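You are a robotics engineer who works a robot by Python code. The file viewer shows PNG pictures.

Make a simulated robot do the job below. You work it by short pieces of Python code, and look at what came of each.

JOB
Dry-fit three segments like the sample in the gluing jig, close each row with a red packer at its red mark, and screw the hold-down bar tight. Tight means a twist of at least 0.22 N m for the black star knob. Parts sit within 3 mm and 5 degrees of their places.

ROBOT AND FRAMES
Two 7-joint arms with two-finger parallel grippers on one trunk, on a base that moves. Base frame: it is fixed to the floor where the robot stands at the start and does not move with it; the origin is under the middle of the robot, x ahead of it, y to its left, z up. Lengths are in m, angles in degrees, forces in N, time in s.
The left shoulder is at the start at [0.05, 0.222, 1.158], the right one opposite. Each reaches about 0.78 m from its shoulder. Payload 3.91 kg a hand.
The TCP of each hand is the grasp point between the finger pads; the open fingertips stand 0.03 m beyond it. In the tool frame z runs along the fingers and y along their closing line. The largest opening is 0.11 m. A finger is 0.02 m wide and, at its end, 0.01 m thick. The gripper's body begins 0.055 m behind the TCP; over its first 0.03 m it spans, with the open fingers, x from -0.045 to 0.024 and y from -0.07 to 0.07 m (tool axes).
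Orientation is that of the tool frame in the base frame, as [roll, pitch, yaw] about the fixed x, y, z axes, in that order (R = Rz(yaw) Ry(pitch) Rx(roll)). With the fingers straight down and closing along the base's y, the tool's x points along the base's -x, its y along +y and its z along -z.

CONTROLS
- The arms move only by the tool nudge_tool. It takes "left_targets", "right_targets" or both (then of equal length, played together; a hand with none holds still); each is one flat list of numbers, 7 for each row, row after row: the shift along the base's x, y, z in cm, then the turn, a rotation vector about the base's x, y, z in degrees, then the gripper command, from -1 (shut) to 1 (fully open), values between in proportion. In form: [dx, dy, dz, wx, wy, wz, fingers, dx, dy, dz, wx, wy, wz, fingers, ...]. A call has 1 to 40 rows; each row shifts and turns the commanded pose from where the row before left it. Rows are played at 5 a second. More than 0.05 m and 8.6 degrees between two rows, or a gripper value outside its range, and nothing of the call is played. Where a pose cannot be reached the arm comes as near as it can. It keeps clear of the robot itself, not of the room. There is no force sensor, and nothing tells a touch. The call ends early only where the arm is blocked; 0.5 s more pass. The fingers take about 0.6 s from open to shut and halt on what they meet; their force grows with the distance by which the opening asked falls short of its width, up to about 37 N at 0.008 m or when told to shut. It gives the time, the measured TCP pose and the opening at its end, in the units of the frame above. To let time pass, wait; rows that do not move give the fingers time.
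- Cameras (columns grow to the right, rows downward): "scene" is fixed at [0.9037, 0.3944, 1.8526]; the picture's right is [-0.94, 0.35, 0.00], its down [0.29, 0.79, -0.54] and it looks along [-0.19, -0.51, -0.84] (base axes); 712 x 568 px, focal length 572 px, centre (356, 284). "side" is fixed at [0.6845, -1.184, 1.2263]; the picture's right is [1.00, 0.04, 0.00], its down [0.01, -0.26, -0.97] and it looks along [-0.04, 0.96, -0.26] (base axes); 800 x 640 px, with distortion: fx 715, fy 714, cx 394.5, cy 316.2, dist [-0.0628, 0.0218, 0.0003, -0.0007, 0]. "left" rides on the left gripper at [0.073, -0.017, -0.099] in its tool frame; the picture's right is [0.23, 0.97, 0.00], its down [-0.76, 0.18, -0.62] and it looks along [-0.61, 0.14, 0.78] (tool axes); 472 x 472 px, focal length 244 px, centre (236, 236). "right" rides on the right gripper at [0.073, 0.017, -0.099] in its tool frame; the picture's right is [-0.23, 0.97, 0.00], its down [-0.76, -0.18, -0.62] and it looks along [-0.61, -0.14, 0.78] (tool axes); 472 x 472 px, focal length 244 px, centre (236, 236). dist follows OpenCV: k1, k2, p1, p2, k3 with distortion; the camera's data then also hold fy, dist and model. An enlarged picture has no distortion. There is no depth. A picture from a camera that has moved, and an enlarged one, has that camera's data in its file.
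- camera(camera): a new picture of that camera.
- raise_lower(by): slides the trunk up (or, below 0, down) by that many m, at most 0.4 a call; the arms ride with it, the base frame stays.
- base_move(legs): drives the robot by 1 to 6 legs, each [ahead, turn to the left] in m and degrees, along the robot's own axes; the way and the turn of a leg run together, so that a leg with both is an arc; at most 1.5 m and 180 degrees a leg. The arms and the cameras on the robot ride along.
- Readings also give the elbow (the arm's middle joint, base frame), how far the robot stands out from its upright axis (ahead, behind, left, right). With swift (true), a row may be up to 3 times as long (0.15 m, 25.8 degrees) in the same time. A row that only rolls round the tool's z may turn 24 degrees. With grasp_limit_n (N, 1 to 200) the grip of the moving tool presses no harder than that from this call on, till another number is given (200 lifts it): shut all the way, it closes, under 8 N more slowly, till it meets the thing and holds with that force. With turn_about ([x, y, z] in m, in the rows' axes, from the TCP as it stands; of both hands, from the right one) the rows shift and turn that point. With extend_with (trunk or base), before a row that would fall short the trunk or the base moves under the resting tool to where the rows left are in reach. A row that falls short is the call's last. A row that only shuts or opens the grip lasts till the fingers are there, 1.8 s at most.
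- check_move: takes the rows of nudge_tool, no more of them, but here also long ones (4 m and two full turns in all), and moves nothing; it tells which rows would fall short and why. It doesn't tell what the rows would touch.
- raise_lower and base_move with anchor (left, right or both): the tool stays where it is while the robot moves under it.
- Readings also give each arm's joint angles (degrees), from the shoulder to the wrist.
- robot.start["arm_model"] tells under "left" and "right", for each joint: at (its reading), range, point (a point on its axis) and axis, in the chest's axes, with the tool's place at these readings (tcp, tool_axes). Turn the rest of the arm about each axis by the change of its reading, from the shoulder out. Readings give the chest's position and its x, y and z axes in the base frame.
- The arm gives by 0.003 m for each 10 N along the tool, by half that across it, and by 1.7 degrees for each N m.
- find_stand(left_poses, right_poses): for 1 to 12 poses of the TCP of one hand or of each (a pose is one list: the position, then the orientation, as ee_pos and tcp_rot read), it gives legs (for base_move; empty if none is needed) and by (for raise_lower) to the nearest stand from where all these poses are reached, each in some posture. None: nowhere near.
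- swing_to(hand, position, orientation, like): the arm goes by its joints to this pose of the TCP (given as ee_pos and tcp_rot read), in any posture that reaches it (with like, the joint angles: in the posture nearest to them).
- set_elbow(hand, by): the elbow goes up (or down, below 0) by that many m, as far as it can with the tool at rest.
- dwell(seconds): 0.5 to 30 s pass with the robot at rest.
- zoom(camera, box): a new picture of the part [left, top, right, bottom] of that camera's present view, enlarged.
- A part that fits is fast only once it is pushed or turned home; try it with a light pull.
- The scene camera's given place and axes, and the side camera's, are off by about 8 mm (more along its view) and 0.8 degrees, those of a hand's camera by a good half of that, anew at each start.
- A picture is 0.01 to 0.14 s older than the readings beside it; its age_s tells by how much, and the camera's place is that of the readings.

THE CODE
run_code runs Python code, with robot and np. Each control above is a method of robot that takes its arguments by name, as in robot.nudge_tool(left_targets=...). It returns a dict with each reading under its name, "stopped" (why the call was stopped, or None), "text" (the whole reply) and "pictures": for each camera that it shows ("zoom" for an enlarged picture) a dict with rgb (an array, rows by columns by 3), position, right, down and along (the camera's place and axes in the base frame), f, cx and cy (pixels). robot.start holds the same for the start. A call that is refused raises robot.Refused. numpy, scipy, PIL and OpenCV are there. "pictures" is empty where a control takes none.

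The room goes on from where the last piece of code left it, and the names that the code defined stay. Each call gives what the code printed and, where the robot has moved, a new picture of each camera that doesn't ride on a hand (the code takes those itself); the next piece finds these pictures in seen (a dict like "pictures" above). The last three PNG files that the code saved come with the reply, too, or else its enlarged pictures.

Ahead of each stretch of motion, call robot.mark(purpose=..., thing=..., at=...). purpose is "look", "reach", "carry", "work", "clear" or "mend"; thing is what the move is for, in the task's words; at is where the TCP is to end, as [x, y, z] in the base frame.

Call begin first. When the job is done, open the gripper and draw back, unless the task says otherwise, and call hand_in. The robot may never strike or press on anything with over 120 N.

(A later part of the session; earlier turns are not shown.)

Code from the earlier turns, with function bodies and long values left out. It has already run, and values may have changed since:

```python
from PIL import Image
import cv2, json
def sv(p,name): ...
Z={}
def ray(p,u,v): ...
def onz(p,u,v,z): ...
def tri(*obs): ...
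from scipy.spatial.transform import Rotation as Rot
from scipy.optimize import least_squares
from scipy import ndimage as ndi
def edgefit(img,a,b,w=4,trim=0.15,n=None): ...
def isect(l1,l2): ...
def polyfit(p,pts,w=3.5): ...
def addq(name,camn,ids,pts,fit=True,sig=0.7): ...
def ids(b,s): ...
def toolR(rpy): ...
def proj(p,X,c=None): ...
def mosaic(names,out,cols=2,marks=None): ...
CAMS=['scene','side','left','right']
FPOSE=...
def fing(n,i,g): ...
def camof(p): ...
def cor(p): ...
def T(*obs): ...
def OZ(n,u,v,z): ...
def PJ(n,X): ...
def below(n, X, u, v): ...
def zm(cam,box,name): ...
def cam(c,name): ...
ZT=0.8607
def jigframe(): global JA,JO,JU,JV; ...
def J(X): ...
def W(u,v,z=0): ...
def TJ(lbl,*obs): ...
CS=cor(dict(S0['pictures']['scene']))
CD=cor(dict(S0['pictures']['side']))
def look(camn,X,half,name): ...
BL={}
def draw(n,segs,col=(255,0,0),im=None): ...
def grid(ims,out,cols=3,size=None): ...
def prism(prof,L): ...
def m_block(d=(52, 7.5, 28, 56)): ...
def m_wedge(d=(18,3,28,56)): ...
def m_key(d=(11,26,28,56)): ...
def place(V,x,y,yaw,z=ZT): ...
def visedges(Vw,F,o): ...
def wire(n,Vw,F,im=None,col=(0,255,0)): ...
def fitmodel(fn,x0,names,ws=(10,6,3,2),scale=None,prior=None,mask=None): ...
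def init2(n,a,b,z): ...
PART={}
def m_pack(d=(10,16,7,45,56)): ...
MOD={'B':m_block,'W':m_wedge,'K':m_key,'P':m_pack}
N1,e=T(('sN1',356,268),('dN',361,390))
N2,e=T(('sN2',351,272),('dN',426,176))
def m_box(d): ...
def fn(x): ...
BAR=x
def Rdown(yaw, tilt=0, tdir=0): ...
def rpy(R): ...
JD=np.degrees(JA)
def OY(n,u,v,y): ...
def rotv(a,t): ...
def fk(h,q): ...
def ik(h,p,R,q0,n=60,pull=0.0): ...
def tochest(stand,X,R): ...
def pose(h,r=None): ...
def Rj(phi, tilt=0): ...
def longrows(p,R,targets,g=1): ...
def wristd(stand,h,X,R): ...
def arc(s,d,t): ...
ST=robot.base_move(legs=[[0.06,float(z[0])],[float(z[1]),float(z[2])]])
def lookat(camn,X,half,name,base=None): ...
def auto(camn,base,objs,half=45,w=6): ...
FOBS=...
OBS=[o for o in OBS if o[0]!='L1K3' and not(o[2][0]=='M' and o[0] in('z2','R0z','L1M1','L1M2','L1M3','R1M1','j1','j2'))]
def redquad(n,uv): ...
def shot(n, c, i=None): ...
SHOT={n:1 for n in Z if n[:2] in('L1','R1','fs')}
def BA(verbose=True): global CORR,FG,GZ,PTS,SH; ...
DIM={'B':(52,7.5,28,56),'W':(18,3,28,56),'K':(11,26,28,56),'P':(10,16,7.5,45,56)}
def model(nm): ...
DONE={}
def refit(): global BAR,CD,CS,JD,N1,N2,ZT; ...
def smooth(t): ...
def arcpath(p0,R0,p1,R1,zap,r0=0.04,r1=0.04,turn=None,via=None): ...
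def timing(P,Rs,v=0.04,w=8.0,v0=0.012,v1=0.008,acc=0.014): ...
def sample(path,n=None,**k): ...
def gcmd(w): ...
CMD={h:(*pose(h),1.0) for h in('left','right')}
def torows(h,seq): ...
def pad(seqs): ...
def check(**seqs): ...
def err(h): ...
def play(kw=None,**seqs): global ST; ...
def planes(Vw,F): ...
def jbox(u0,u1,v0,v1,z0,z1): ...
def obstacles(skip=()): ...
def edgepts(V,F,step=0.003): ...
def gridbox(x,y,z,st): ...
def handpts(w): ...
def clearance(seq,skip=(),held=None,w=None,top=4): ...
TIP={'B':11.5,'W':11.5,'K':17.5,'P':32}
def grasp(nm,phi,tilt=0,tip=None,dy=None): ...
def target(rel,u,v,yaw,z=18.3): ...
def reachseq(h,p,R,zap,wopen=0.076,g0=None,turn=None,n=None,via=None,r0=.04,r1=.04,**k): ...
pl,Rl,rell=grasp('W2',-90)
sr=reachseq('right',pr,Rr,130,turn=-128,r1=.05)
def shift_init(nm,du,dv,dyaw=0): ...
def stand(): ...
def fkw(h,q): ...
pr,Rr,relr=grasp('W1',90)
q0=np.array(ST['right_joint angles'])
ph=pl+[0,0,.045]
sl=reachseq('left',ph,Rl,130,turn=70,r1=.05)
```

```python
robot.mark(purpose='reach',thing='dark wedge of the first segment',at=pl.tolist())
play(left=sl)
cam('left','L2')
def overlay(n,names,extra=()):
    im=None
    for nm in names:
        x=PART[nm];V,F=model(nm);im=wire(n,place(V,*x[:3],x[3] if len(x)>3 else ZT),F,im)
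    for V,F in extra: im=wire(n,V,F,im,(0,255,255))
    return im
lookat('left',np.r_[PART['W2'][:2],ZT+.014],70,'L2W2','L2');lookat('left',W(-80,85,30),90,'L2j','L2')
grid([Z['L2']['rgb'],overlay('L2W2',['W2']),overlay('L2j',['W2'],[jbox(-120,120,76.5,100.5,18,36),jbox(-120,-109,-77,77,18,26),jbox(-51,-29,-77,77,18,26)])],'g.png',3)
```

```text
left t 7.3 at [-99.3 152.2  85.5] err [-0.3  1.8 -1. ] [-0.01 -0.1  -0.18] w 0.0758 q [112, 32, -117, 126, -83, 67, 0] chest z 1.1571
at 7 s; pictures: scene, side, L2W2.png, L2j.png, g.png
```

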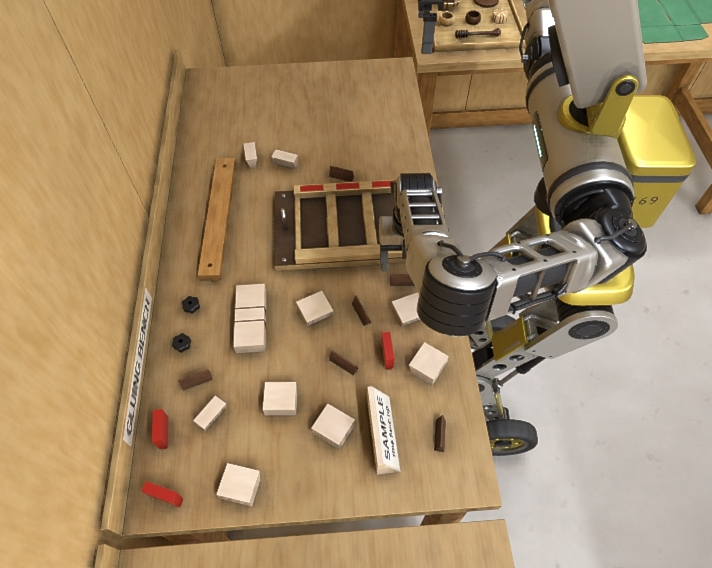

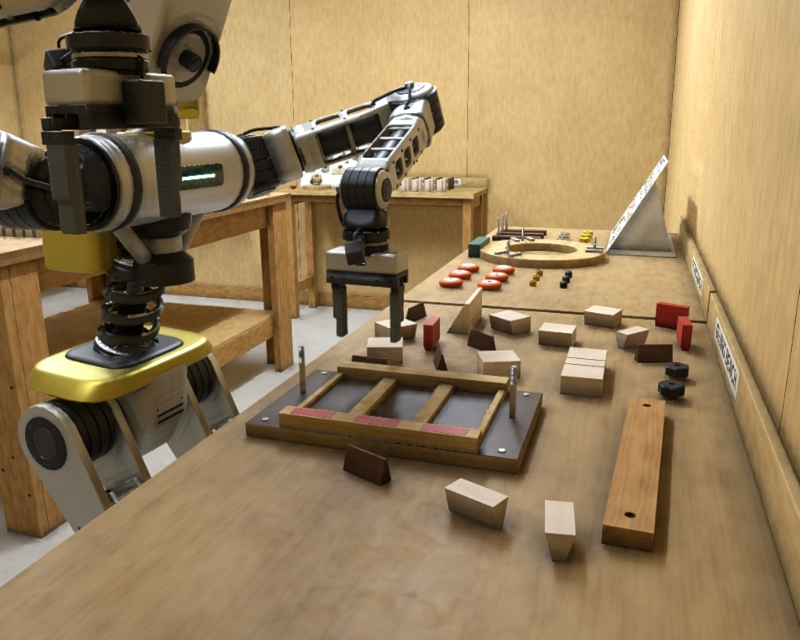

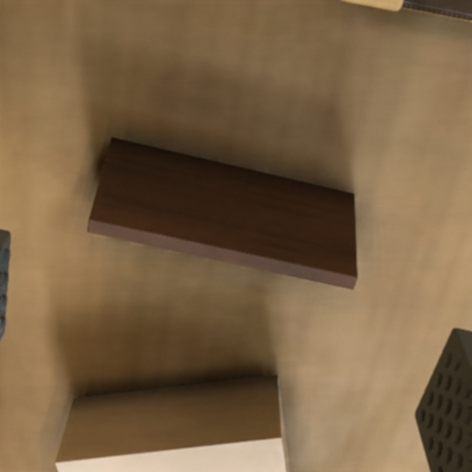

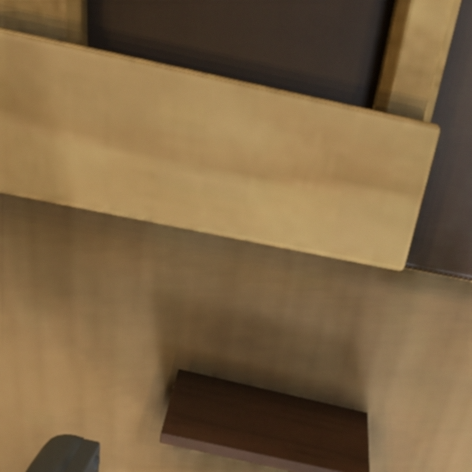

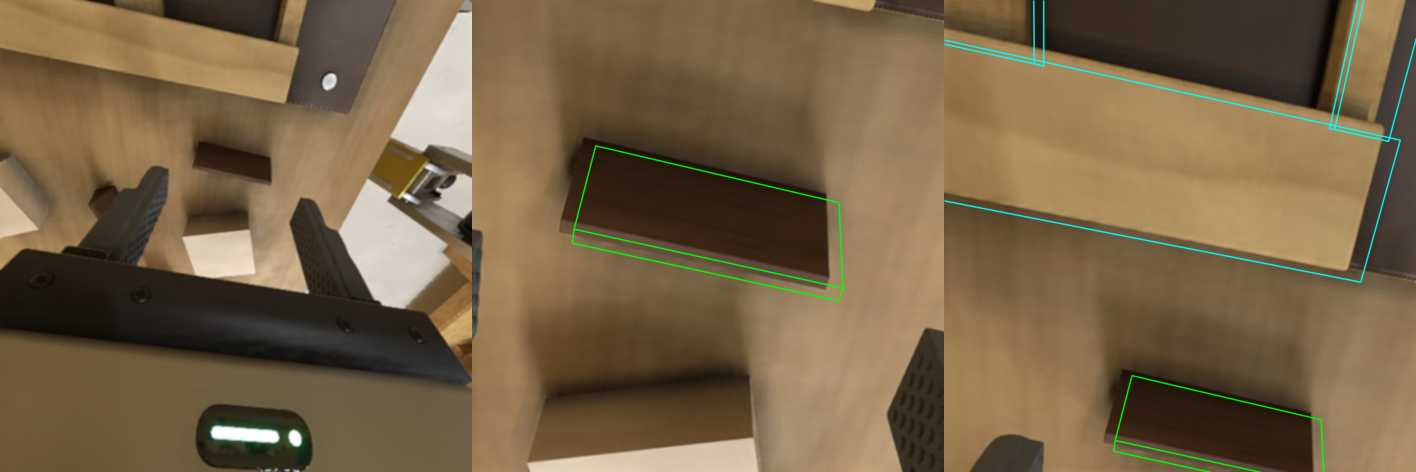

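```python
p,R=pose('left');lookat('side',p+R@[0,0,0.01],44,'fs2');FPOSE['fs2']={'left':(p,R,ST['left_gripper_width'])}
print({i:PJ('fs2',fing('fs2','l'+i,FG))[0].round(1).tolist() for i in('nP','fP','nM','fM')})
lookat('left',BL['B2'].mean(0),55,'L2B2','L2');lookat('left',PTS['s4'],50,'L2s4','L2')
print(PJ('L2B2',[PTS['B2_'+c] for c in 'abcd']),PJ('L2s4',PTS['s4']))
mosaic(['fs2','L2B2','L2s4'],'m.png',3)
```

```text
{'nP': [216.6, 408.2], 'fP': [257.9, 382.6], 'nM': [564.4, 446.3], 'fM': [601.1, 419.5]}
[[ 68.6928 153.1374]
 [357.7231 121.6079]
 [381.604  308.4006]
 [131.5984 331.302 ]] [[237.9203 236.6412]]
at 7 s; pictures: fs2.png, L2B2.png, L2s4.png
```

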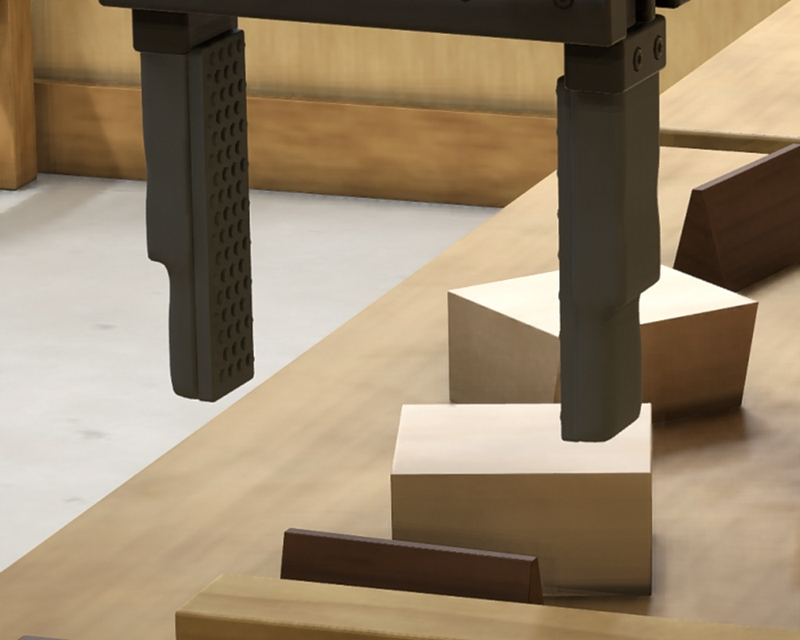

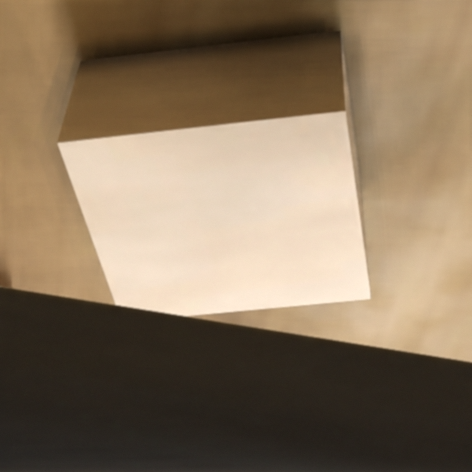

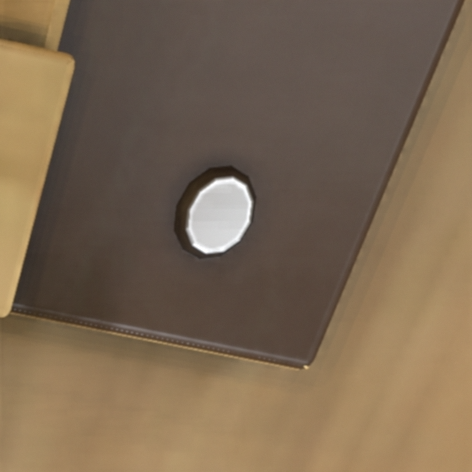

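```python
def edgemeas(n,Vw,F,w=2.5,mask=None):
    p=cor(n);im=Z[n]['rgb'].astype(float);uv=proj(p,Vw)-.5;H,W_=im.shape[:2];out=[]
    for a,b in visedges(Vw,F,p['position']):
        L=np.linalg.norm(uv[b]-uv[a])
        if L<25: continue
        t=(uv[b]-uv[a])/L;nn=np.array([-t[1],t[0]]);s=np.linspace(.1,.9,max(8,int(L/4)));off=np.arange(-w,w+.01,.25)
        P=uv[a]+s[:,None,None]*(uv[b]-uv[a])+off[None,:,None]*nn
        Vv=sum(np.stack([ndi.map_coordinates(im[...,c],[P[...,1]+k*t[1],P[...,0]+k*t[0]],order=1,mode='nearest') for c in range(3)],-1) for k in(-2,-1,0,1,2))/5
        G=np.linalg.norm(ndi.gaussian_filter1d(Vv,3,axis=1,order=1,mode='nearest'),axis=-1)*4
        k=G.argmax(1);g=G.max(1);Q=P[np.arange(len(s)),k]
        ok=(g>6)&(k>0)&(k<len(off)-1)&(Q[:,0]>2)&(Q[:,1]>2)&(Q[:,0]<W_-3)&(Q[:,1]<H-3)
        if ok.sum()<max(6,.4*len(s)): continue
        c=np.polyfit(s[ok],off[k][ok],1);r=off[k]-np.polyval(c,s);ok&=np.abs(r)<0.8
        if ok.sum()<max(6,.4*len(s)): continue
        c=np.polyfit(s[ok],off[k][ok],1)
        for ss in(s[ok].min(),s[ok].max()): out.append((a,b,*(uv[a]+ss*(uv[b]-uv[a])+np.polyval(c,ss)*nn+.5)))
    return np.array(out)
EOBS={}
def addedges(n,nm,ws=(8,4,2.5),x0=None):
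    V,F=model(nm);x=PART[nm]
    fn=lambda y:(place(V,y[0],y[1],y[2],y[3]),F)
    y,r,_=fitmodel(fn,x0 or [*x[:3],x[3] if len(x)>3 else ZT],[n],ws=ws,scale=[.001,.001,1,.001],prior=[.003,.003,2,.001])
    E=edgemeas(n,*fn(y))
    if len(E): EOBS[(n,nm)]=E
    return (J([y[0],y[1],y[3]])-J([*x[:2],x[3] if len(x)>3 else ZT])).round(1),round(y[2]-x[2],2),r,len(E)
for nm in PART:
    for pre in 'sd': addedges(pre+nm,nm)
for n,nm in[('L0z2','B2'),('L0z2','B3'),('L0z2','P1'),('L0z2','W3'),('L0z4','W6'),('R0z','W2'),('L1B1','B1'),('L1B2','B2'),('L1B4','B4'),('R1K2','K2')]: print(n,nm,addedges(n,nm))
for n,nm in[('L2W2','W2'),('L2B2','B2')]:
    c=np.r_[PART[nm][:2],ZT]+JU*.0027-JV*.001;print(n,addedges(n,nm,x0=[c[0],c[1],PART[nm][2],ZT]))
OBS=[o for o in OBS if o[2][0] not in 'BK']
OBS.append(('L2s4','left','s4',219.5,214.5,2.0))
FOBS+=[('fs2','side','lnP',214,403.5,1.5),('fs2','side','lfP',254.5,377.5,2),('fs2','side','lnM',562,441.5,1.5)]
for n in('fs2','L2','L2W2','L2B2','L2s4','L2j'):SHOT[n]=2
GROUPS=[['S'],['M1','M2','M3']]
PART0={k:list(v) for k,v in PART.items()}
def BA(verbose=True,sp=0.0005,sr=0.001):
    global CORR,GZ,FG,SH,ZT,CS,CD,JD,N1,N2
    pid=sorted(set(o[2] for o in OBS));X0=np.array([PTS[i] if i in PTS else tri(*[(cor(o[0]),o[3],o[4]) for o in OBS if o[2]==i])[0] for i in pid]); ix={i:k for k,i in enumerate(pid)}
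    byp={}
    for o in OBS: byp.setdefault((o[0],o[1]),[]).append(o)
    shots=sorted(set([shot(n,c) for n,c in byp if c in('left','right')]+[shot(o[0],o[1],o[2]) for o in FOBS]+[shot(n,camof(Z[n])) for n,_ in EOBS if camof(Z[n]) in('left','right')]));ns=len(shots)
    gi=[(ix[i],g) for g,G in enumerate(GROUPS) for i in pid if i.split('_')[0] in G];ng=len(GROUPS);nms=list(PART0);MV={nm:model(nm)[0] for nm in nms};cn={n:camof(Z[n]) for n,_ in EOBS}
    i1=27+ng;i2=i1+6*ns;i3=i2+3*len(nms)
    def res(x,show=False):
        C=x[:24].reshape(4,6);g=x[24:27];gz=x[27:i1];sh=x[i1:i2].reshape(-1,6);PP=x[i2:i3].reshape(-1,3);X=x[i3:].reshape(-1,3);r=[]
        def pr(n,c,Xs):
            if c in('left','right'):
                s=sh[shots.index(shot(n,c))];Xs=Xs-s[:3]-np.cross(s[3:],Xs-Z[n]['position'])
            return proj(Z[n],Xs,C[CAMS.index(c)])
        for (n,c),ob in byp.items():
            e=pr(n,c,X[[ix[o[2]] for o in ob]])-np.array([o[3:5] for o in ob])
            if show: print(n,np.abs(e).max().round(1),end=' | ')
            r.append((e/np.array([o[5] for o in ob])[:,None]).ravel())
        for (n,nm),E in EOBS.items():
            q=PP[nms.index(nm)];uv=pr(n,cn[n],MV[nm]@rotv([0,0,1],q[2]).T+[q[0],q[1],gz[0]-.028]);A=uv[E[:,0].astype(int)];t=uv[E[:,1].astype(int)]-A;t/=np.linalg.norm(t,axis=1)[:,None]
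            d=E[:,2:]-A;e=d[:,0]*t[:,1]-d[:,1]*t[:,0];r.append(e/0.8)
            if show and n[0] in 'LR': print(n,nm,np.sqrt((e**2).mean()).round(1),end=' | ')
        for n,c,i,u,v,s in FOBS:
            Xf=fing(n,i,g)
            if c in('scene','side'): Xf=Xf+sh[shots.index(shot(n,c,i))][:3]
            e=proj(Z[n],Xf,C[CAMS.index(c)])[0]-[u,v]
            if show: print(n,i,e.round(1),end=' | ')
            r.append(e/s)
        for k in range(4): r.append(C[k]/((1 if k<2 else 0.55)*np.array([.006,.006,.01,.01,.01,.01])))
        r.append(g/0.001);r.append((sh/[sp,sp,sp,sr,sr,sr]).ravel())
        r.append(np.array([(X[k,2]-gz[g_])/0.0002 for k,g_ in gi]))
        return np.concatenate(r)
    x0=np.r_[np.concatenate([CORR[c] for c in CAMS]),FG,GZ,np.zeros(6*ns),np.array([[*PART0[k][:2],np.radians(PART0[k][2])] for k in nms]).ravel(),X0.ravel()]
    s=least_squares(res,x0,loss='soft_l1',f_scale=2,x_scale=0.01,max_nfev=10)
    if verbose: res(s.x,True);print()
    old=dict(PTS);CORR=dict(zip(CAMS,s.x[:24].reshape(4,6)));FG=s.x[24:27];GZ=s.x[27:i1];SH=dict(zip(shots,s.x[i1:i2].reshape(-1,6)));PTS.update(zip(pid,s.x[i3:].reshape(-1,3)))
    for k,q in zip(nms,s.x[i2:i3].reshape(-1,3)):
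        PART0[k]=[q[0],q[1],np.degrees(q[2])]
        if k not in DONE: PART[k]=list(PART0[k])
    print({c:(v[:3].round(4),np.degrees(v[3:]).round(2)) for c,v in CORR.items()},FG,GZ)
    print('shots',{k:((v[:3]*1000).round(1).tolist(),np.degrees(v[3:]).round(2).tolist()) for k,v in SH.items()})
    print('moved',{i:((PTS[i]-old[i])*1000).round(1).tolist() for i in('s1','s2','s3','s4')},'studs',np.linalg.norm(PTS['T1']-PTS['T2']))
    ZT=GZ[0]-0.028;jigframe();JD=np.degrees(JA);CS=cor('S0');CD=cor('D0')
    N1=T(('sN1',356,268),('dN',361,390))[0];N2=T(('sN2',351,272),('dN',426,176))[0]
BA()
```

```text
L0z2 B2 (array([-1.4, -0.1,  2.2]), np.float64(0.07), 0.16, 14)
L0z2 B3 (array([-0.5, -0.1,  1.1]), np.float64(0.3), 0.25, 18)
L0z2 P1 (array([ 3.5,  0.9, -4.2]), np.float64(0.27), 0.22, 14)
L0z2 W3 (array([ 4.4,  0.3, -4.6]), np.float64(0.05), 0.24, 8)
L0z4 W6 (array([ 3.9,  3.9, -6. ]), np.float64(0.06), 0.2, 14)
R0z W2 (array([ 3.9,  2.1, -4.2]), np.float64(0.16), 0.16, 14)
L1B1 B1 (array([0.1, 0.4, 0.3]), np.float64(0.17), 0.21, 16)
L1B2 B2 (array([ 0. ,  0.9, -0.4]), np.float64(0.01), 0.17, 18)
L1B4 B4 (array([0.1, 0.4, 0.5]), np.float64(-0.07), 0.23, 16)
R1K2 K2 (array([ 1.9,  0.2, -2.3]), np.float64(0.15), 0.19, 18)
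L2W2 (array([ 2.9, -0.7, -2.5]), np.float64(0.24), 0.21, 10)
L2B2 (array([ 2.5, -0.9, -1.6]), np.float64(0.03), 0.21, 18)
z1 0.3 | z3 0.2 | z2 0.9 | b3 1.6 | R0z 0.7 | L0z3 0.7 | L1M1 0.3 | L1M2 0.4 | L1M3 0.7 | R1M1 0.4 | j1 2.3 | j2 1.8 | L2s4 0.6 | L0z2 B2 0.3 | L0z2 B3 0.4 | L0z2 P1 0.4 | L0z2 W3 0.4 | L0z4 W6 0.5 | R0z W2 0.3 | L1B1 B1 0.3 | L1B2 B2 0.6 | L1B4 B4 0.3 | R1K2 K2 0.6 | L2W2 W2 0.7 | L2B2 B2 0.5 | f1 lfM [-1.3  0.9] | f1 lnM [-1.5 -2.4] | f1 lfP [-1.6 -4.1] | f2 rfM [-1.2  0.4] | f2 rnM [ 0.  -0.2] | f2 rfP [0.5 3.8] | f4 rnP [1.5 0.9] | f4 rfP [2.5 0.3] | f5 lnP [ 0.2 -0.3] | f5 lfP [ 0.4 -0.9] | Lf1 lnM [-2.5 -0.7] | Lf1 lfM [-2.9 -1.1] | Lf2 lnP [-4.6  0.7] | Lf2 lfP [-4.2 -1.3] | Rf1 rnM [0.5 0.9] | Rf1 rfM [ 1.7 -0.2] | Rf2 rnP [-0.2  1. ] | Rf2 rfP [-0.3 -0.8] | fsleft lnP [-0.4  0.9] | fsleft lfP [0.7 0.5] | fsleft lfM [-0.5  0.6] | fsright rnP [-1.   0.2] | fsright rfP [ 0.2 -0.2] | fsright rfM [0.4 0.1] | fs2 lnP [-3.1 -0.9] | fs2 lfP [-2.3 -0.3] | fs2 lnM [-4.  -1.1] | 
{'scene': (array([ 0.0004,  0.0034, -0.0023]), array([ 0.43,  0.3 , -0.03])), 'side': (array([ 0.0011,  0.0014, -0.002 ]), array([-0.07,  0.36, -0.5 ])), 'left': (array([ 0.0022,  0.0007, -0.0002]), array([-0.19,  0.36,  0.26])), 'right': (array([ 0.    ,  0.0004, -0.0034]), array([-0.4 , -0.14, -0.13]))} [-0.0002  0.001  -0.0004] [0.8876 0.896 ]
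shots {('left', 0): ([-0.2, 0.3, -0.5], [-0.0, 0.02, -0.01]), ('left', 1): ([-0.0, -0.7, -0.2], [-0.04, 0.03, 0.03]), ('left', 2): ([-1.6, 2.0, 0.3], [0.07, 0.1, 0.02]), ('right', 0): ([-1.6, -0.0, 0.7], [0.02, 0.01, 0.02]), ('right', 1): ([-0.2, -0.3, 0.4], [-0.02, 0.01, -0.03])}
moved {'s1': [0.2, -0.3, -0.3], 's2': [-0.3, -0.1, -0.2], 's3': [0.3, -0.1, -0.2], 's4': [-0.3, -0.3, -0.3]} studs 0.28022020004460413
at 7 s; pictures: none, as the robot has not moved
```

```python
r=robot.camera(camera='left');print(r['text'],r.keys());p2=r['pictures']['left'];print(p2['position'],Z['L2']['position'],Z['L2W2']['position'],Z['L2B2']['position'],p2['age_s'])
d=np.abs(p2['rgb'].astype(float)-Z['L2']['rgb']);print(d.mean(),d.max())
print(cv2.phaseCorrelate(p2['rgb'][:240].mean(-1),Z['L2']['rgb'][:240].mean(-1).astype(float)))
print(ST['text'])
x,Rk,P=fkw('left',ST['left_joint angles']);print(J(x),J(ST['left_ee_pos']),J(CMD['left'][0]))
for n in('L0','L1','L2'):
    c=Z[n];Rm=np.array([c['right'],c['down'],c['along']]);print(n,c['position'],c['f'])
```

```text
taken dict_keys(['stopped', 'text', 'taken', 'pictures'])
[ 0.5898 -0.2434  1.0441] [ 0.5898 -0.2434  1.0441] [ 0.5898 -0.2434  1.0441] [ 0.5898 -0.2434  1.0441] 0.041
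2.4523843723068084 10.0
((-0.00047346386816116137, -0.008890073566448109), 0.9914733559504133)
t: 7.3
left_ee_pos: [0.5971, -0.1676, 0.9453]
left_tcp_rot: [-179.9, 0.0, -109.4]
left_gripper_width: 0.0758
left_joint angles: [111.7, 31.9, -117.3, 125.8, -83.4, 67.2, -0.4]
left_elbow: [0.6646, 0.092, 1.2438]
right_ee_pos: [0.4101, -0.551, 1.1696]
right_tcp_rot: [-180.0, 0.0, 159.2]
right_gripper_width: 0.1102
right_joint angles: [0.4, 112.9, 31.3, 119.8, -53.6, 103.2, -139.5]
right_elbow: [0.1462, -0.6282, 1.2822]
left joints allow a turn about the tool's z of: [170.0, -190.0]
trunk travel left (down, up): [-0.4, 0.082]
robot x, y, heading: [0.2588, -0.1462, -20.9]
stands out: [0.382, 0.293, 0.433, 0.565]
chest position: [0.2565, -0.1447, 1.1571]
chest axes: [[0.9345, -0.3559, 0.0001], [0.3559, 0.9345, 0.0], [-0.0001, 0.0, 1.0]]
[-100.2  151.6   86.1] [-99.2 152.5  85.7] [-99.  150.7  86.8]
L0 [ 0.3307 -0.0317  1.3069] 244.1
L1 [ 0.5552 -0.2918  1.3067] 244.1
L2 [ 0.5898 -0.2434  1.0441] 244.1
at 7 s; pictures: none, as the robot has not moved
```

```python
def mount(h):
    s=1 if h=='left' else -1;a=np.arctan2(0.2277,0.9738);t=np.arccos(0.7814)
    rad=np.array([np.cos(a),-s*np.sin(a),0]);right=np.array([s*np.sin(a),np.cos(a),0]);along=-rad*np.sin(t)+np.array([0,0,np.cos(t)])
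    return rad*0.075+[0,0,-0.099],np.array([right,np.cross(along,right),along])
print(mount('left'),mount('right'))
def fuse(h,pic,eep,eeR):
    m,A=mount(h);Rm=np.array([pic['right'],pic['down'],pic['along']],float);U,_,Vt=np.linalg.svd(Rm);Rc=(U@Vt).T@A
    R=Rot.from_matrix([Rc,eeR]).mean(weights=[2,1]).as_matrix();pc=np.array(pic.get('pos0',pic['position']))-Rc@m
    return (pc+eep)/2,R,(pc-eep)*1000,np.degrees(Rot.from_matrix(Rc@eeR.T).as_rotvec())
def setpose(pic,h,p,R):
    m,A=mount(h);pic.setdefault('pos0',pic['position']);pic['position']=p+R@m;pic['right'],pic['down'],pic['along']=A@R.T;pic['tcp']=(p,R)
EE={('left',0):FPOSE['f1']['left'],('right',0):FPOSE['f1']['right'],('left',1):FPOSE['fsleft']['left'],('right',1):FPOSE['fsright']['right'],('left',2):FPOSE['fs2']['left']}
for (h,k),(p,R,w) in EE.items():
    pf,Rf,dp,dr=fuse(h,Z[h[0].upper()+str(k)],p,R);print(h,k,dp.round(1),dr.round(2))
    for n in Z:
        if n[0]==h[0].upper() and SHOT.get(n,0)==k: setpose(Z[n],h,pf,Rf)
    for n in FPOSE:
        if h in FPOSE[n] and SHOT.get(n,0)==k: FPOSE[n][h]=(pf,Rf,w)
BA()
print('true-cmd',J(Z['L2']['tcp'][0]+SH[('left',2)][:3])-J(CMD['left'][0]))
```

```text
(array([ 0.073 , -0.0171, -0.099 ]), array([[ 0.2277,  0.9737,  0.    ],
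       [-0.7609,  0.1779, -0.624 ],
       [-0.6076,  0.1421,  0.7814]])) (array([ 0.073 ,  0.0171, -0.099 ]), array([[-0.2277,  0.9737,  0.    ],
       [-0.7609, -0.1779, -0.624 ],
       [-0.6076, -0.1421,  0.7814]]))
left 0 [1.1 0.8 0.3] [0.03 0.   0.  ]
right 0 [-1.  -0.7  0.5] [ 0.09  0.   -0.09]
left 1 [1.4 0.8 0.5] [ 0.04  0.   -0.  ]
right 1 [ 0.3  0.3 -0.5] [0.03 0.01 0.02]
left 2 [ 0.8 -1.2 -0.1] [0.07 0.07 0.05]
z1 0.3 | z3 0.2 | z2 1.1 | b3 1.8 | R0z 0.7 | L0z3 0.9 | L1M1 0.3 | L1M2 0.2 | L1M3 0.6 | R1M1 0.5 | j1 2.0 | j2 1.7 | L2s4 0.7 | L0z2 B2 0.4 | L0z2 B3 0.4 | L0z2 P1 0.4 | L0z2 W3 0.3 | L0z4 W6 0.4 | R0z W2 0.3 | L1B1 B1 0.3 | L1B2 B2 0.6 | L1B4 B4 0.4 | R1K2 K2 0.5 | L2W2 W2 0.4 | L2B2 B2 0.5 | f1 lfM [-0.6  0.6] | f1 lnM [-1.  -2.7] | f1 lfP [-0.8 -5. ] | f2 rfM [-0.8  0.1] | f2 rnM [ 0.3 -0.4] | f2 rfP [0.5 2.8] | f4 rnP [0.3 0.6] | f4 rfP [1. 0.] | f5 lnP [-0.1 -1.1] | f5 lfP [-0.2 -1.7] | Lf1 lnM [0.  0.6] | Lf1 lfM [-0.5 -0.2] | Lf2 lnP [-1.3  1.6] | Lf2 lfP [-1.  -0.6] | Rf1 rnM [-1.5  0.6] | Rf1 rfM [-0.2 -0.5] | Rf2 rnP [0.7 0.6] | Rf2 rfP [ 0.4 -1.2] | fsleft lnP [-1.  -0.9] | fsleft lfP [-0.3 -1.2] | fsleft lfM [-1.  -1.3] | fsright rnP [-1.1  0.5] | fsright rfP [-0.3  0.1] | fsright rfM [1.2 0.4] | fs2 lnP [-1.   0.6] | fs2 lfP [-0.3  1.2] | fs2 lnM [-1.2  0.8] | 
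{'scene': (array([-0.0004,  0.0046, -0.0033]), array([ 0.41,  0.32, -0.05])), 'side': (array([ 0.0022,  0.0024, -0.0031]), array([-0.08,  0.35, -0.5 ])), 'left': (array([0.0025, 0.0015, 0.0008]), array([-0.2 ,  0.35,  0.21])), 'right': (array([-0.0009, -0.0002, -0.0036]), array([-0.38, -0.17, -0.24]))} [-0.0002  0.001   0.0001] [0.8867 0.8949]
shots {('left', 0): ([0.1, 0.4, -0.6], [-0.01, -0.01, 0.0]), ('left', 1): ([0.3, -0.6, -0.3], [-0.04, 0.0, 0.03]), ('left', 2): ([-0.2, 0.4, 0.2], [-0.02, 0.07, -0.01]), ('right', 0): ([-0.6, 0.1, 0.3], [0.03, 0.02, 0.02]), ('right', 1): ([0.3, -0.4, 0.3], [-0.02, -0.01, -0.02])}
moved {'s1': [1.4, -0.9, -1.0], 's2': [0.8, -0.3, -1.1], 's3': [1.5, -0.4, -1.1], 's4': [0.8, 0.1, -0.9]} studs 0.28080195413823167
true-cmd [ 0.   1.7 -0.9]
at 7 s; pictures: none, as the robot has not moved
```

```python
for (n,) in [(n,) for n in Z if n[0] in 'LR' and 'tcp' in Z[n] and 'adj' not in Z[n]]:
    pass
def cor(p):
    n=p if isinstance(p,str) else None
    if n: p=Z[n]
    c=CORR[camof(p)]; Rm=np.array([p['right'],p['down'],p['along']],float);U,_,Vt=np.linalg.svd(Rm);Rm=U@Vt
    q=dict(p); q['position']=np.array(p['position'])+Rm.T@c[:3]; R2=Rot.from_rotvec(c[3:]).as_matrix()@Rm
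    if n and (camof(p),SHOT.get(n,0)) in SH:
        s=SH[(camof(p),SHOT.get(n,0))];q['position']=q['position']+s[:3];R2=R2@Rot.from_rotvec(s[3:]).as_matrix().T
    q['right'],q['down'],q['along']=R2; return q
def prof(n,A,B,m=200):
    # brightness along a 3D segment given in jig mm, as seen in picture n
    X=np.array([W(*(np.array(A)+(np.array(B)-np.array(A))*t)) for t in np.linspace(0,1,m)]);uv=PJ(n,X)
    return ndi.map_coordinates(Z[n]['rgb'].astype(float).mean(-1),[uv[:,1],uv[:,0]],order=1,mode='constant')
def ortho(n,u0,u1,v0,v1,z,s=8,step=10):
    uu,vv=np.meshgrid(np.arange(u0,u1,1/s),np.arange(v1,v0,-1/s));X=JO+(uu[...,None]*JU+vv[...,None]*JV+[0,0,z])/1000
    uv=PJ(n,X.reshape(-1,3)).reshape(*uu.shape,2).astype(np.float32);im=cv2.remap(Z[n]['rgb'],uv[...,0],uv[...,1],cv2.INTER_CUBIC)
    for u in range(int(np.ceil(u0/step)*step),int(u1),step):
        x=int(round((u-u0)*s));cv2.line(im,(x,0),(x,10),(0,255,0),1);cv2.putText(im,str(u),(x-12,22),0,.35,(0,255,0),1)
    for v in range(int(np.ceil(v0/step)*step),int(v1),step):
        y=int(round((v1-v)*s));cv2.line(im,(0,y),(10,y),(0,255,0),1);cv2.putText(im,str(v),(12,y+4),0,.35,(0,255,0),1)
    return im
def steps(n,A,B,k,thr=8):
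    y=np.mean([prof(n,np.array(A)+d,np.array(B)+d,400) for d in [np.roll([0,o,0],-k) if k<2 else 0 for o in(-3,-1.5,0,1.5,3)]],0);x=np.linspace(A[k],B[k],400);g=ndi.gaussian_filter1d(y,3,order=1)/abs(x[1]-x[0])
    return [(round(float(x[i]),1),int(g[i])) for i in range(2,398) if abs(g[i])>thr and abs(g[i])>=abs(g[i-1]) and abs(g[i])>abs(g[i+1])]
print([J(PTS[i]) for i in('s1','s2','s3','s4','T1','T2')],[J(PTS['M1_'+c]) for c in 'abcd'])
print('fence+ L2j',steps('L2j',(-85,65,36),(-85,108,36),1))
print('fence+ scene',steps('j3',(-80,65,36),(-80,108,36),1))
print('fence- scene',steps('j3',(-40,-110,36),(-40,-65,36),1),' foot',steps('j3',(-80,-90,18),(-80,-65,18),1))
print('fence- left',steps('L1M1',(-80,-110,36),(-80,-65,36),1),' foot',steps('L1M1',(-80,-90,18),(-80,-65,18),1))
print('fence+ side foot',steps('j1',(-80,60,18),(-80,90,18),1,3))
for z in (18,25): print(z,'div L2j',steps('L2j',(-125,66,z),(-25,66,z),0));print(z,'div scene',steps('z2',(-125,0,z),(125,0,z),0,15))
grid([ortho('L2j',-130,-40,50,110,36),ortho('j3',-130,-40,-110,-50,36)],'g.png',2)
```

```text
[array([145.6, -88.2,  19.3]), array([-145.6,  -88.2,   19.8]), array([145.5,  88.2,  19.8]), array([-145.5,   88.2,   19.8]), array([-140.3,    7.9,   83.8]), array([140.5,   8.2,  84.2])] [array([-54.4, -98.2,  36.2]), array([-106.3,  -98.2,   36.2]), array([-106.4,  -80.3,   36.3]), array([-54.4, -80.3,  36.3])]
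fence+ L2j [(65.6, 36), (76.5, 96), (90.5, 9), (101.1, -68)]
fence+ scene [(77.1, 123), (90.8, 9), (100.2, 9), (101.6, -38), (104.6, -13)]
fence- scene [(-100.8, 47), (-98.6, 8), (-90.9, 10), (-80.9, 9), (-77.0, -40), (-75.0, -15), (-67.9, 17)]  foot [(-86.2, -16), (-81.2, -13), (-77.8, -68)]
fence- left [(-101.0, 58), (-98.5, -65), (-80.3, 74), (-77.1, -53), (-75.5, -12), (-73.1, -51)]  foot [(-84.8, 98), (-82.6, 12), (-81.4, -65), (-79.7, -15), (-78.4, -16), (-77.3, -69)]
fence+ side foot [(61.1, -3), (62.3, -4), (64.8, -11), (65.2, -11), (67.5, -10), (72.3, -3), (74.4, -3), (76.5, -4), (77.7, -4), (79.1, 12), (83.4, 3), (85.5, 3), (87.1, 3)]
18 div L2j [(-121.2, 33), (-112.0, -28), (-109.2, -27), (-107.0, 16)]
18 div scene [(-121.2, 22), (-111.2, -25), (-51.7, 24), (-30.4, -25), (29.1, 23), (50.4, -26), (109.3, 25), (120.0, -26)]
25 div L2j [(-124.0, 13), (-120.0, 34), (-111.2, -29), (-108.5, -26), (-106.2, 16)]
25 div scene [(-120.0, 21), (-110.6, -23), (-51.1, 25), (-29.8, -27), (29.1, 23), (50.4, -26), (108.7, 24), (118.7, -26)]
at 7 s; pictures: g.png
```

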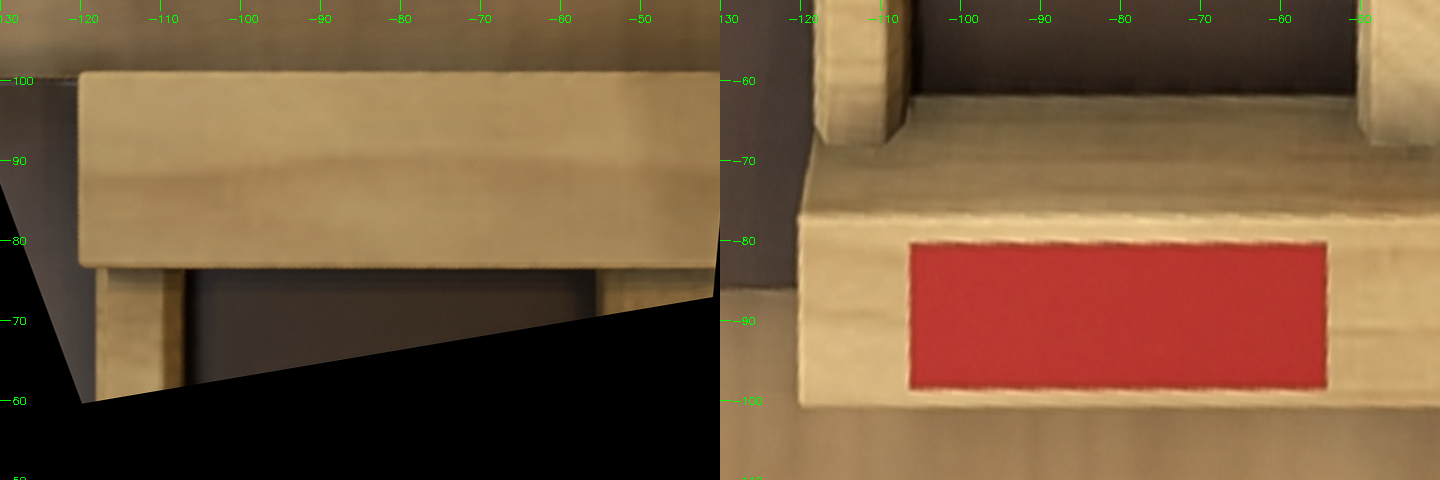

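```python
CMD['left']=(Z['L2']['tcp'][0]+SH[('left',2)][:3],Z['L2']['tcp'][1],CMD['left'][2])
def line(h,p,R,g=None,n=None,start=None,**k):
    p0,R0,g0=start or CMD[h];g=g0 if g is None else g;t=np.linspace(0,1,100);w=Rot.from_matrix(R@R0.T).as_rotvec()
    path=(p0+(p-p0)*t[:,None],[Rot.from_rotvec(w*x).as_matrix()@R0 for x in t],t)
    return [(a,b,g) for a,b,f in sample(path,n,**k)]
def heldpts(nm,rel):
    V,F=model(nm);return edgepts(V,F)@rel[1].T+rel[0]
def carryseq(h,p,R,zap,start=None,turn=None,via=None,r0=.04,r1=.03,**k):
    p0,R0,g=start or CMD[h]
    return [(a,b,g) for a,b,f in sample(arcpath(p0,R0,p,R,ZT+zap/1000,r0,r1,turn,via),**k)]
HOLD={};LOG=[]
SLOT=dict(A=(50.4,180),wA=(22.6,0),K=(7.9,0),wB=(-6.9,0),B=(-34.6,0),P=(-68.4,0))
ROW=[-80.2,0,80.2]
def slotpose(h,row,slot,phi=None):
    nm,rel=HOLD[h];v,yaw=SLOT[slot];phi=phi if phi is not None else(-90 if h=='left' else 90)
    c=[target(rel,ROW[row],v,yaw+a) for a in((0,) if nm[0]=='B' else(0,180))]
    return max(c,key=lambda t:t[1][:,0]@Rj(phi)[:,0])
pl,Rl,rel=grasp('W2',-90)
s1=line('left',pl,Rl);s1+=[(pl,Rl,-1)]
HOLD['left']=('W2',rel);DONE['W2']=1
pt,Rt=slotpose('left',0,'wA')
s2=carryseq('left',pt+[0,0,.014],Rt,100,start=s1[-1],r0=.03,r1=.02)
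print(check(left=s1+s2),clearance(s1[:-1],skip=['W2']),clearance(s2,skip=['W2'],held=heldpts('W2',rel),w=.056))
robot.mark(purpose='reach',thing='dark wedge of the first segment',at=pl.tolist())
play(dict(grasp_limit_n=15),left=s1)
cam('left','L3');ST3=ST
if 0.05<ST['left_gripper_width']<0.058:
    robot.mark(purpose='carry',thing='dark wedge to the near row of the jig',at=pt.tolist())
    play(left=s2);cam('left','L4')
```

```text
every row is in reach [('hand', 'B2', np.float64(24.9), '3/3'), ('hand', 'plate', np.float64(33.2), '3/3'), ('hand', 'f+', np.float64(35.2), '3/3'), ('hand', 'T1', np.float64(39.4), '3/3')] [('load', 'd0', np.float64(6.3), '7/7'), ('load', 'd1', np.float64(6.3), '7/7'), ('hand', 'T1', np.float64(11.6), '6/7'), ('load', 'plate', np.float64(14.3), '7/7')]
left t 9.5 at [-99.  150.7  42. ] err [ 0.3 -0.6  0.5] [0.01 0.1  0.36] w 0.0551 q [106, 30, -121, 124, -91, 64, 3] chest z 1.1571
left t 11.4 at [-80.3  21.8  73.4] err [-0.1 -0.8 -0.4] [ 0.  -0.2  0.1] w 0.055 q [105, 6, -112, 102, -79, 67, 6] chest z 1.1588
at 11 s; pictures: scene, side, L3.png, L4.png
```

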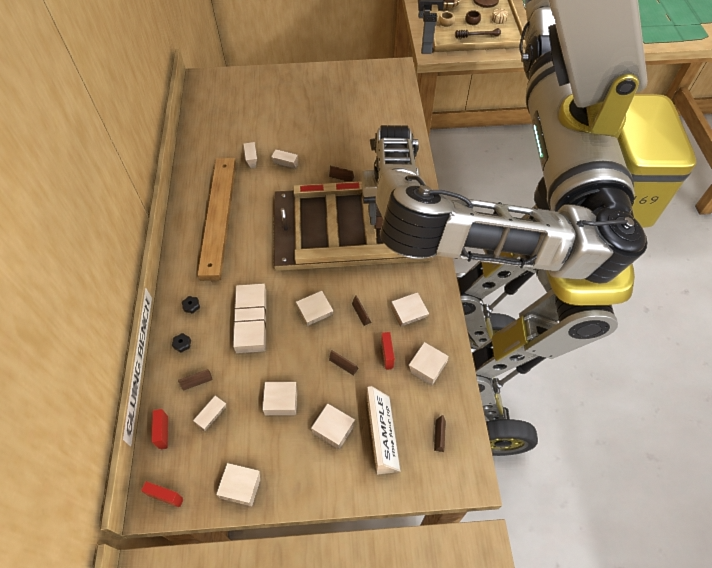

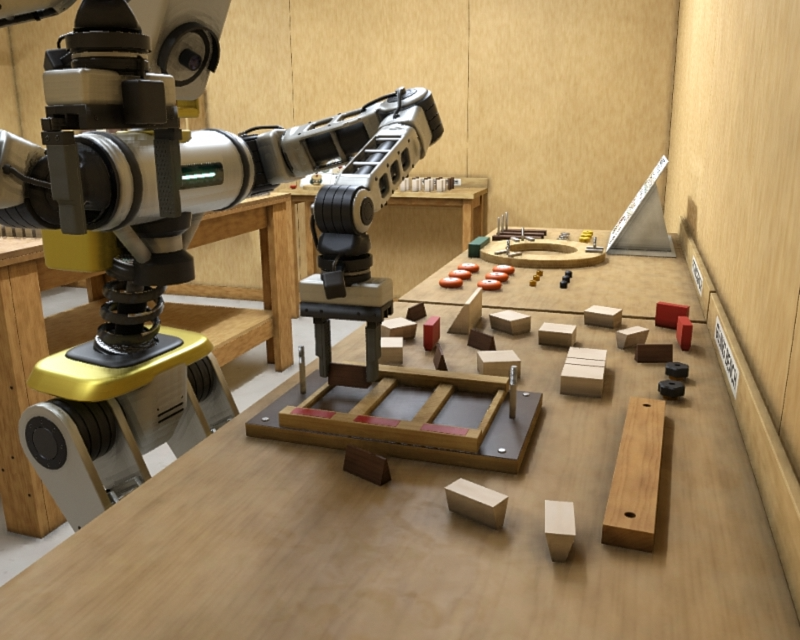

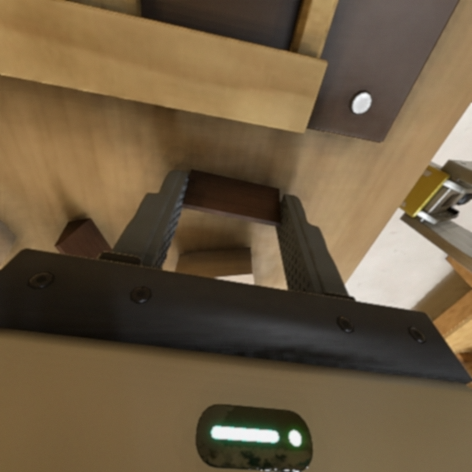

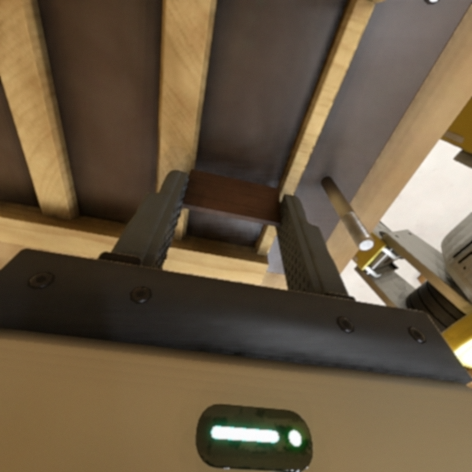

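```python
NS=[2]
def handshot(h,boxes):
    """pictures of one rest; pose = mean of reading, camera place and command"""
    NS[0]+=1;k=NS[0];n=h[0].upper()+'h%d'%k;cam_=robot.camera(camera=h)['pictures'][h];cam_['_cam']=h;Z[n]=cam_
    pf,Rf,dp,dr=fuse(h,cam_,*pose(h));names=[n];setpose(cam_,h,pf,Rf);SHOT[n]=k
    for i,b in enumerate(boxes):
        m=n+'_%d'%i;p=robot.zoom(camera=h,box=b)['pictures']['zoom'];p['_cam']=h;Z[m]=p;setpose(p,h,pf,Rf);SHOT[m]=k;names.append(m)
    return names,pf,Rf
def fixshot(c,X,half,name):
    p=CS if c=='scene' else CD;u,v=proj(p,X)[0];asp=712/568 if c=='scene' else 1.25
    q=robot.zoom(camera=c,box=[int(u-half*asp),int(v-half),int(u+half*asp),int(v+half)])['pictures']['zoom'];q['_cam']=c;Z[name]=q;return name
def divider(a,b,ca=2,cb=2):
    V,F=prism([(-b,18),(-a,18),(-a,26-ca),(-a-ca,26),(-b+cb,26),(-b,26-cb)],154.2);return place(V,JO[0],JO[1],JD+90,ZT),F
def jigparts(): return [divider(-120.2,-109.2,.6,2),divider(-51.2,-29.1),divider(29.1,51.2),divider(109.2,120.2,2,.6),jbox(-120.2,120.2,77,101.2,18,36),jbox(-120.2,120.2,-101.2,-77.1,18,36)]
def heldV(h,p,R):
    nm,rel=HOLD[h];V,F=model(nm);return (V@rel[1].T+rel[0])@R.T+p,F
names,pf,Rf=handshot('left',[[150,130,310,290],[120,0,400,280]])
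sd=fixshot('side',pf-[0,0,.04],45,'sd')
ims=[overlay(n,[],jigparts()[:5]) for n in names[1:]+[sd]]
ims=[wire(n,*heldV('left',pf,Rf),im) for n,im in zip(names[1:]+[sd],ims)]
grid([cv2.resize(ims[0],(800,800)),cv2.resize(ims[1],(800,800))],'g.png',2);Image.fromarray(ims[2]).save('g2.png');print(J(pf),J(CMD['left'][0]))
```

```text
[-79.5  21.3  73.5] [-80.2  22.6  73.8]
at 11 s; pictures: g.png, g2.png
```

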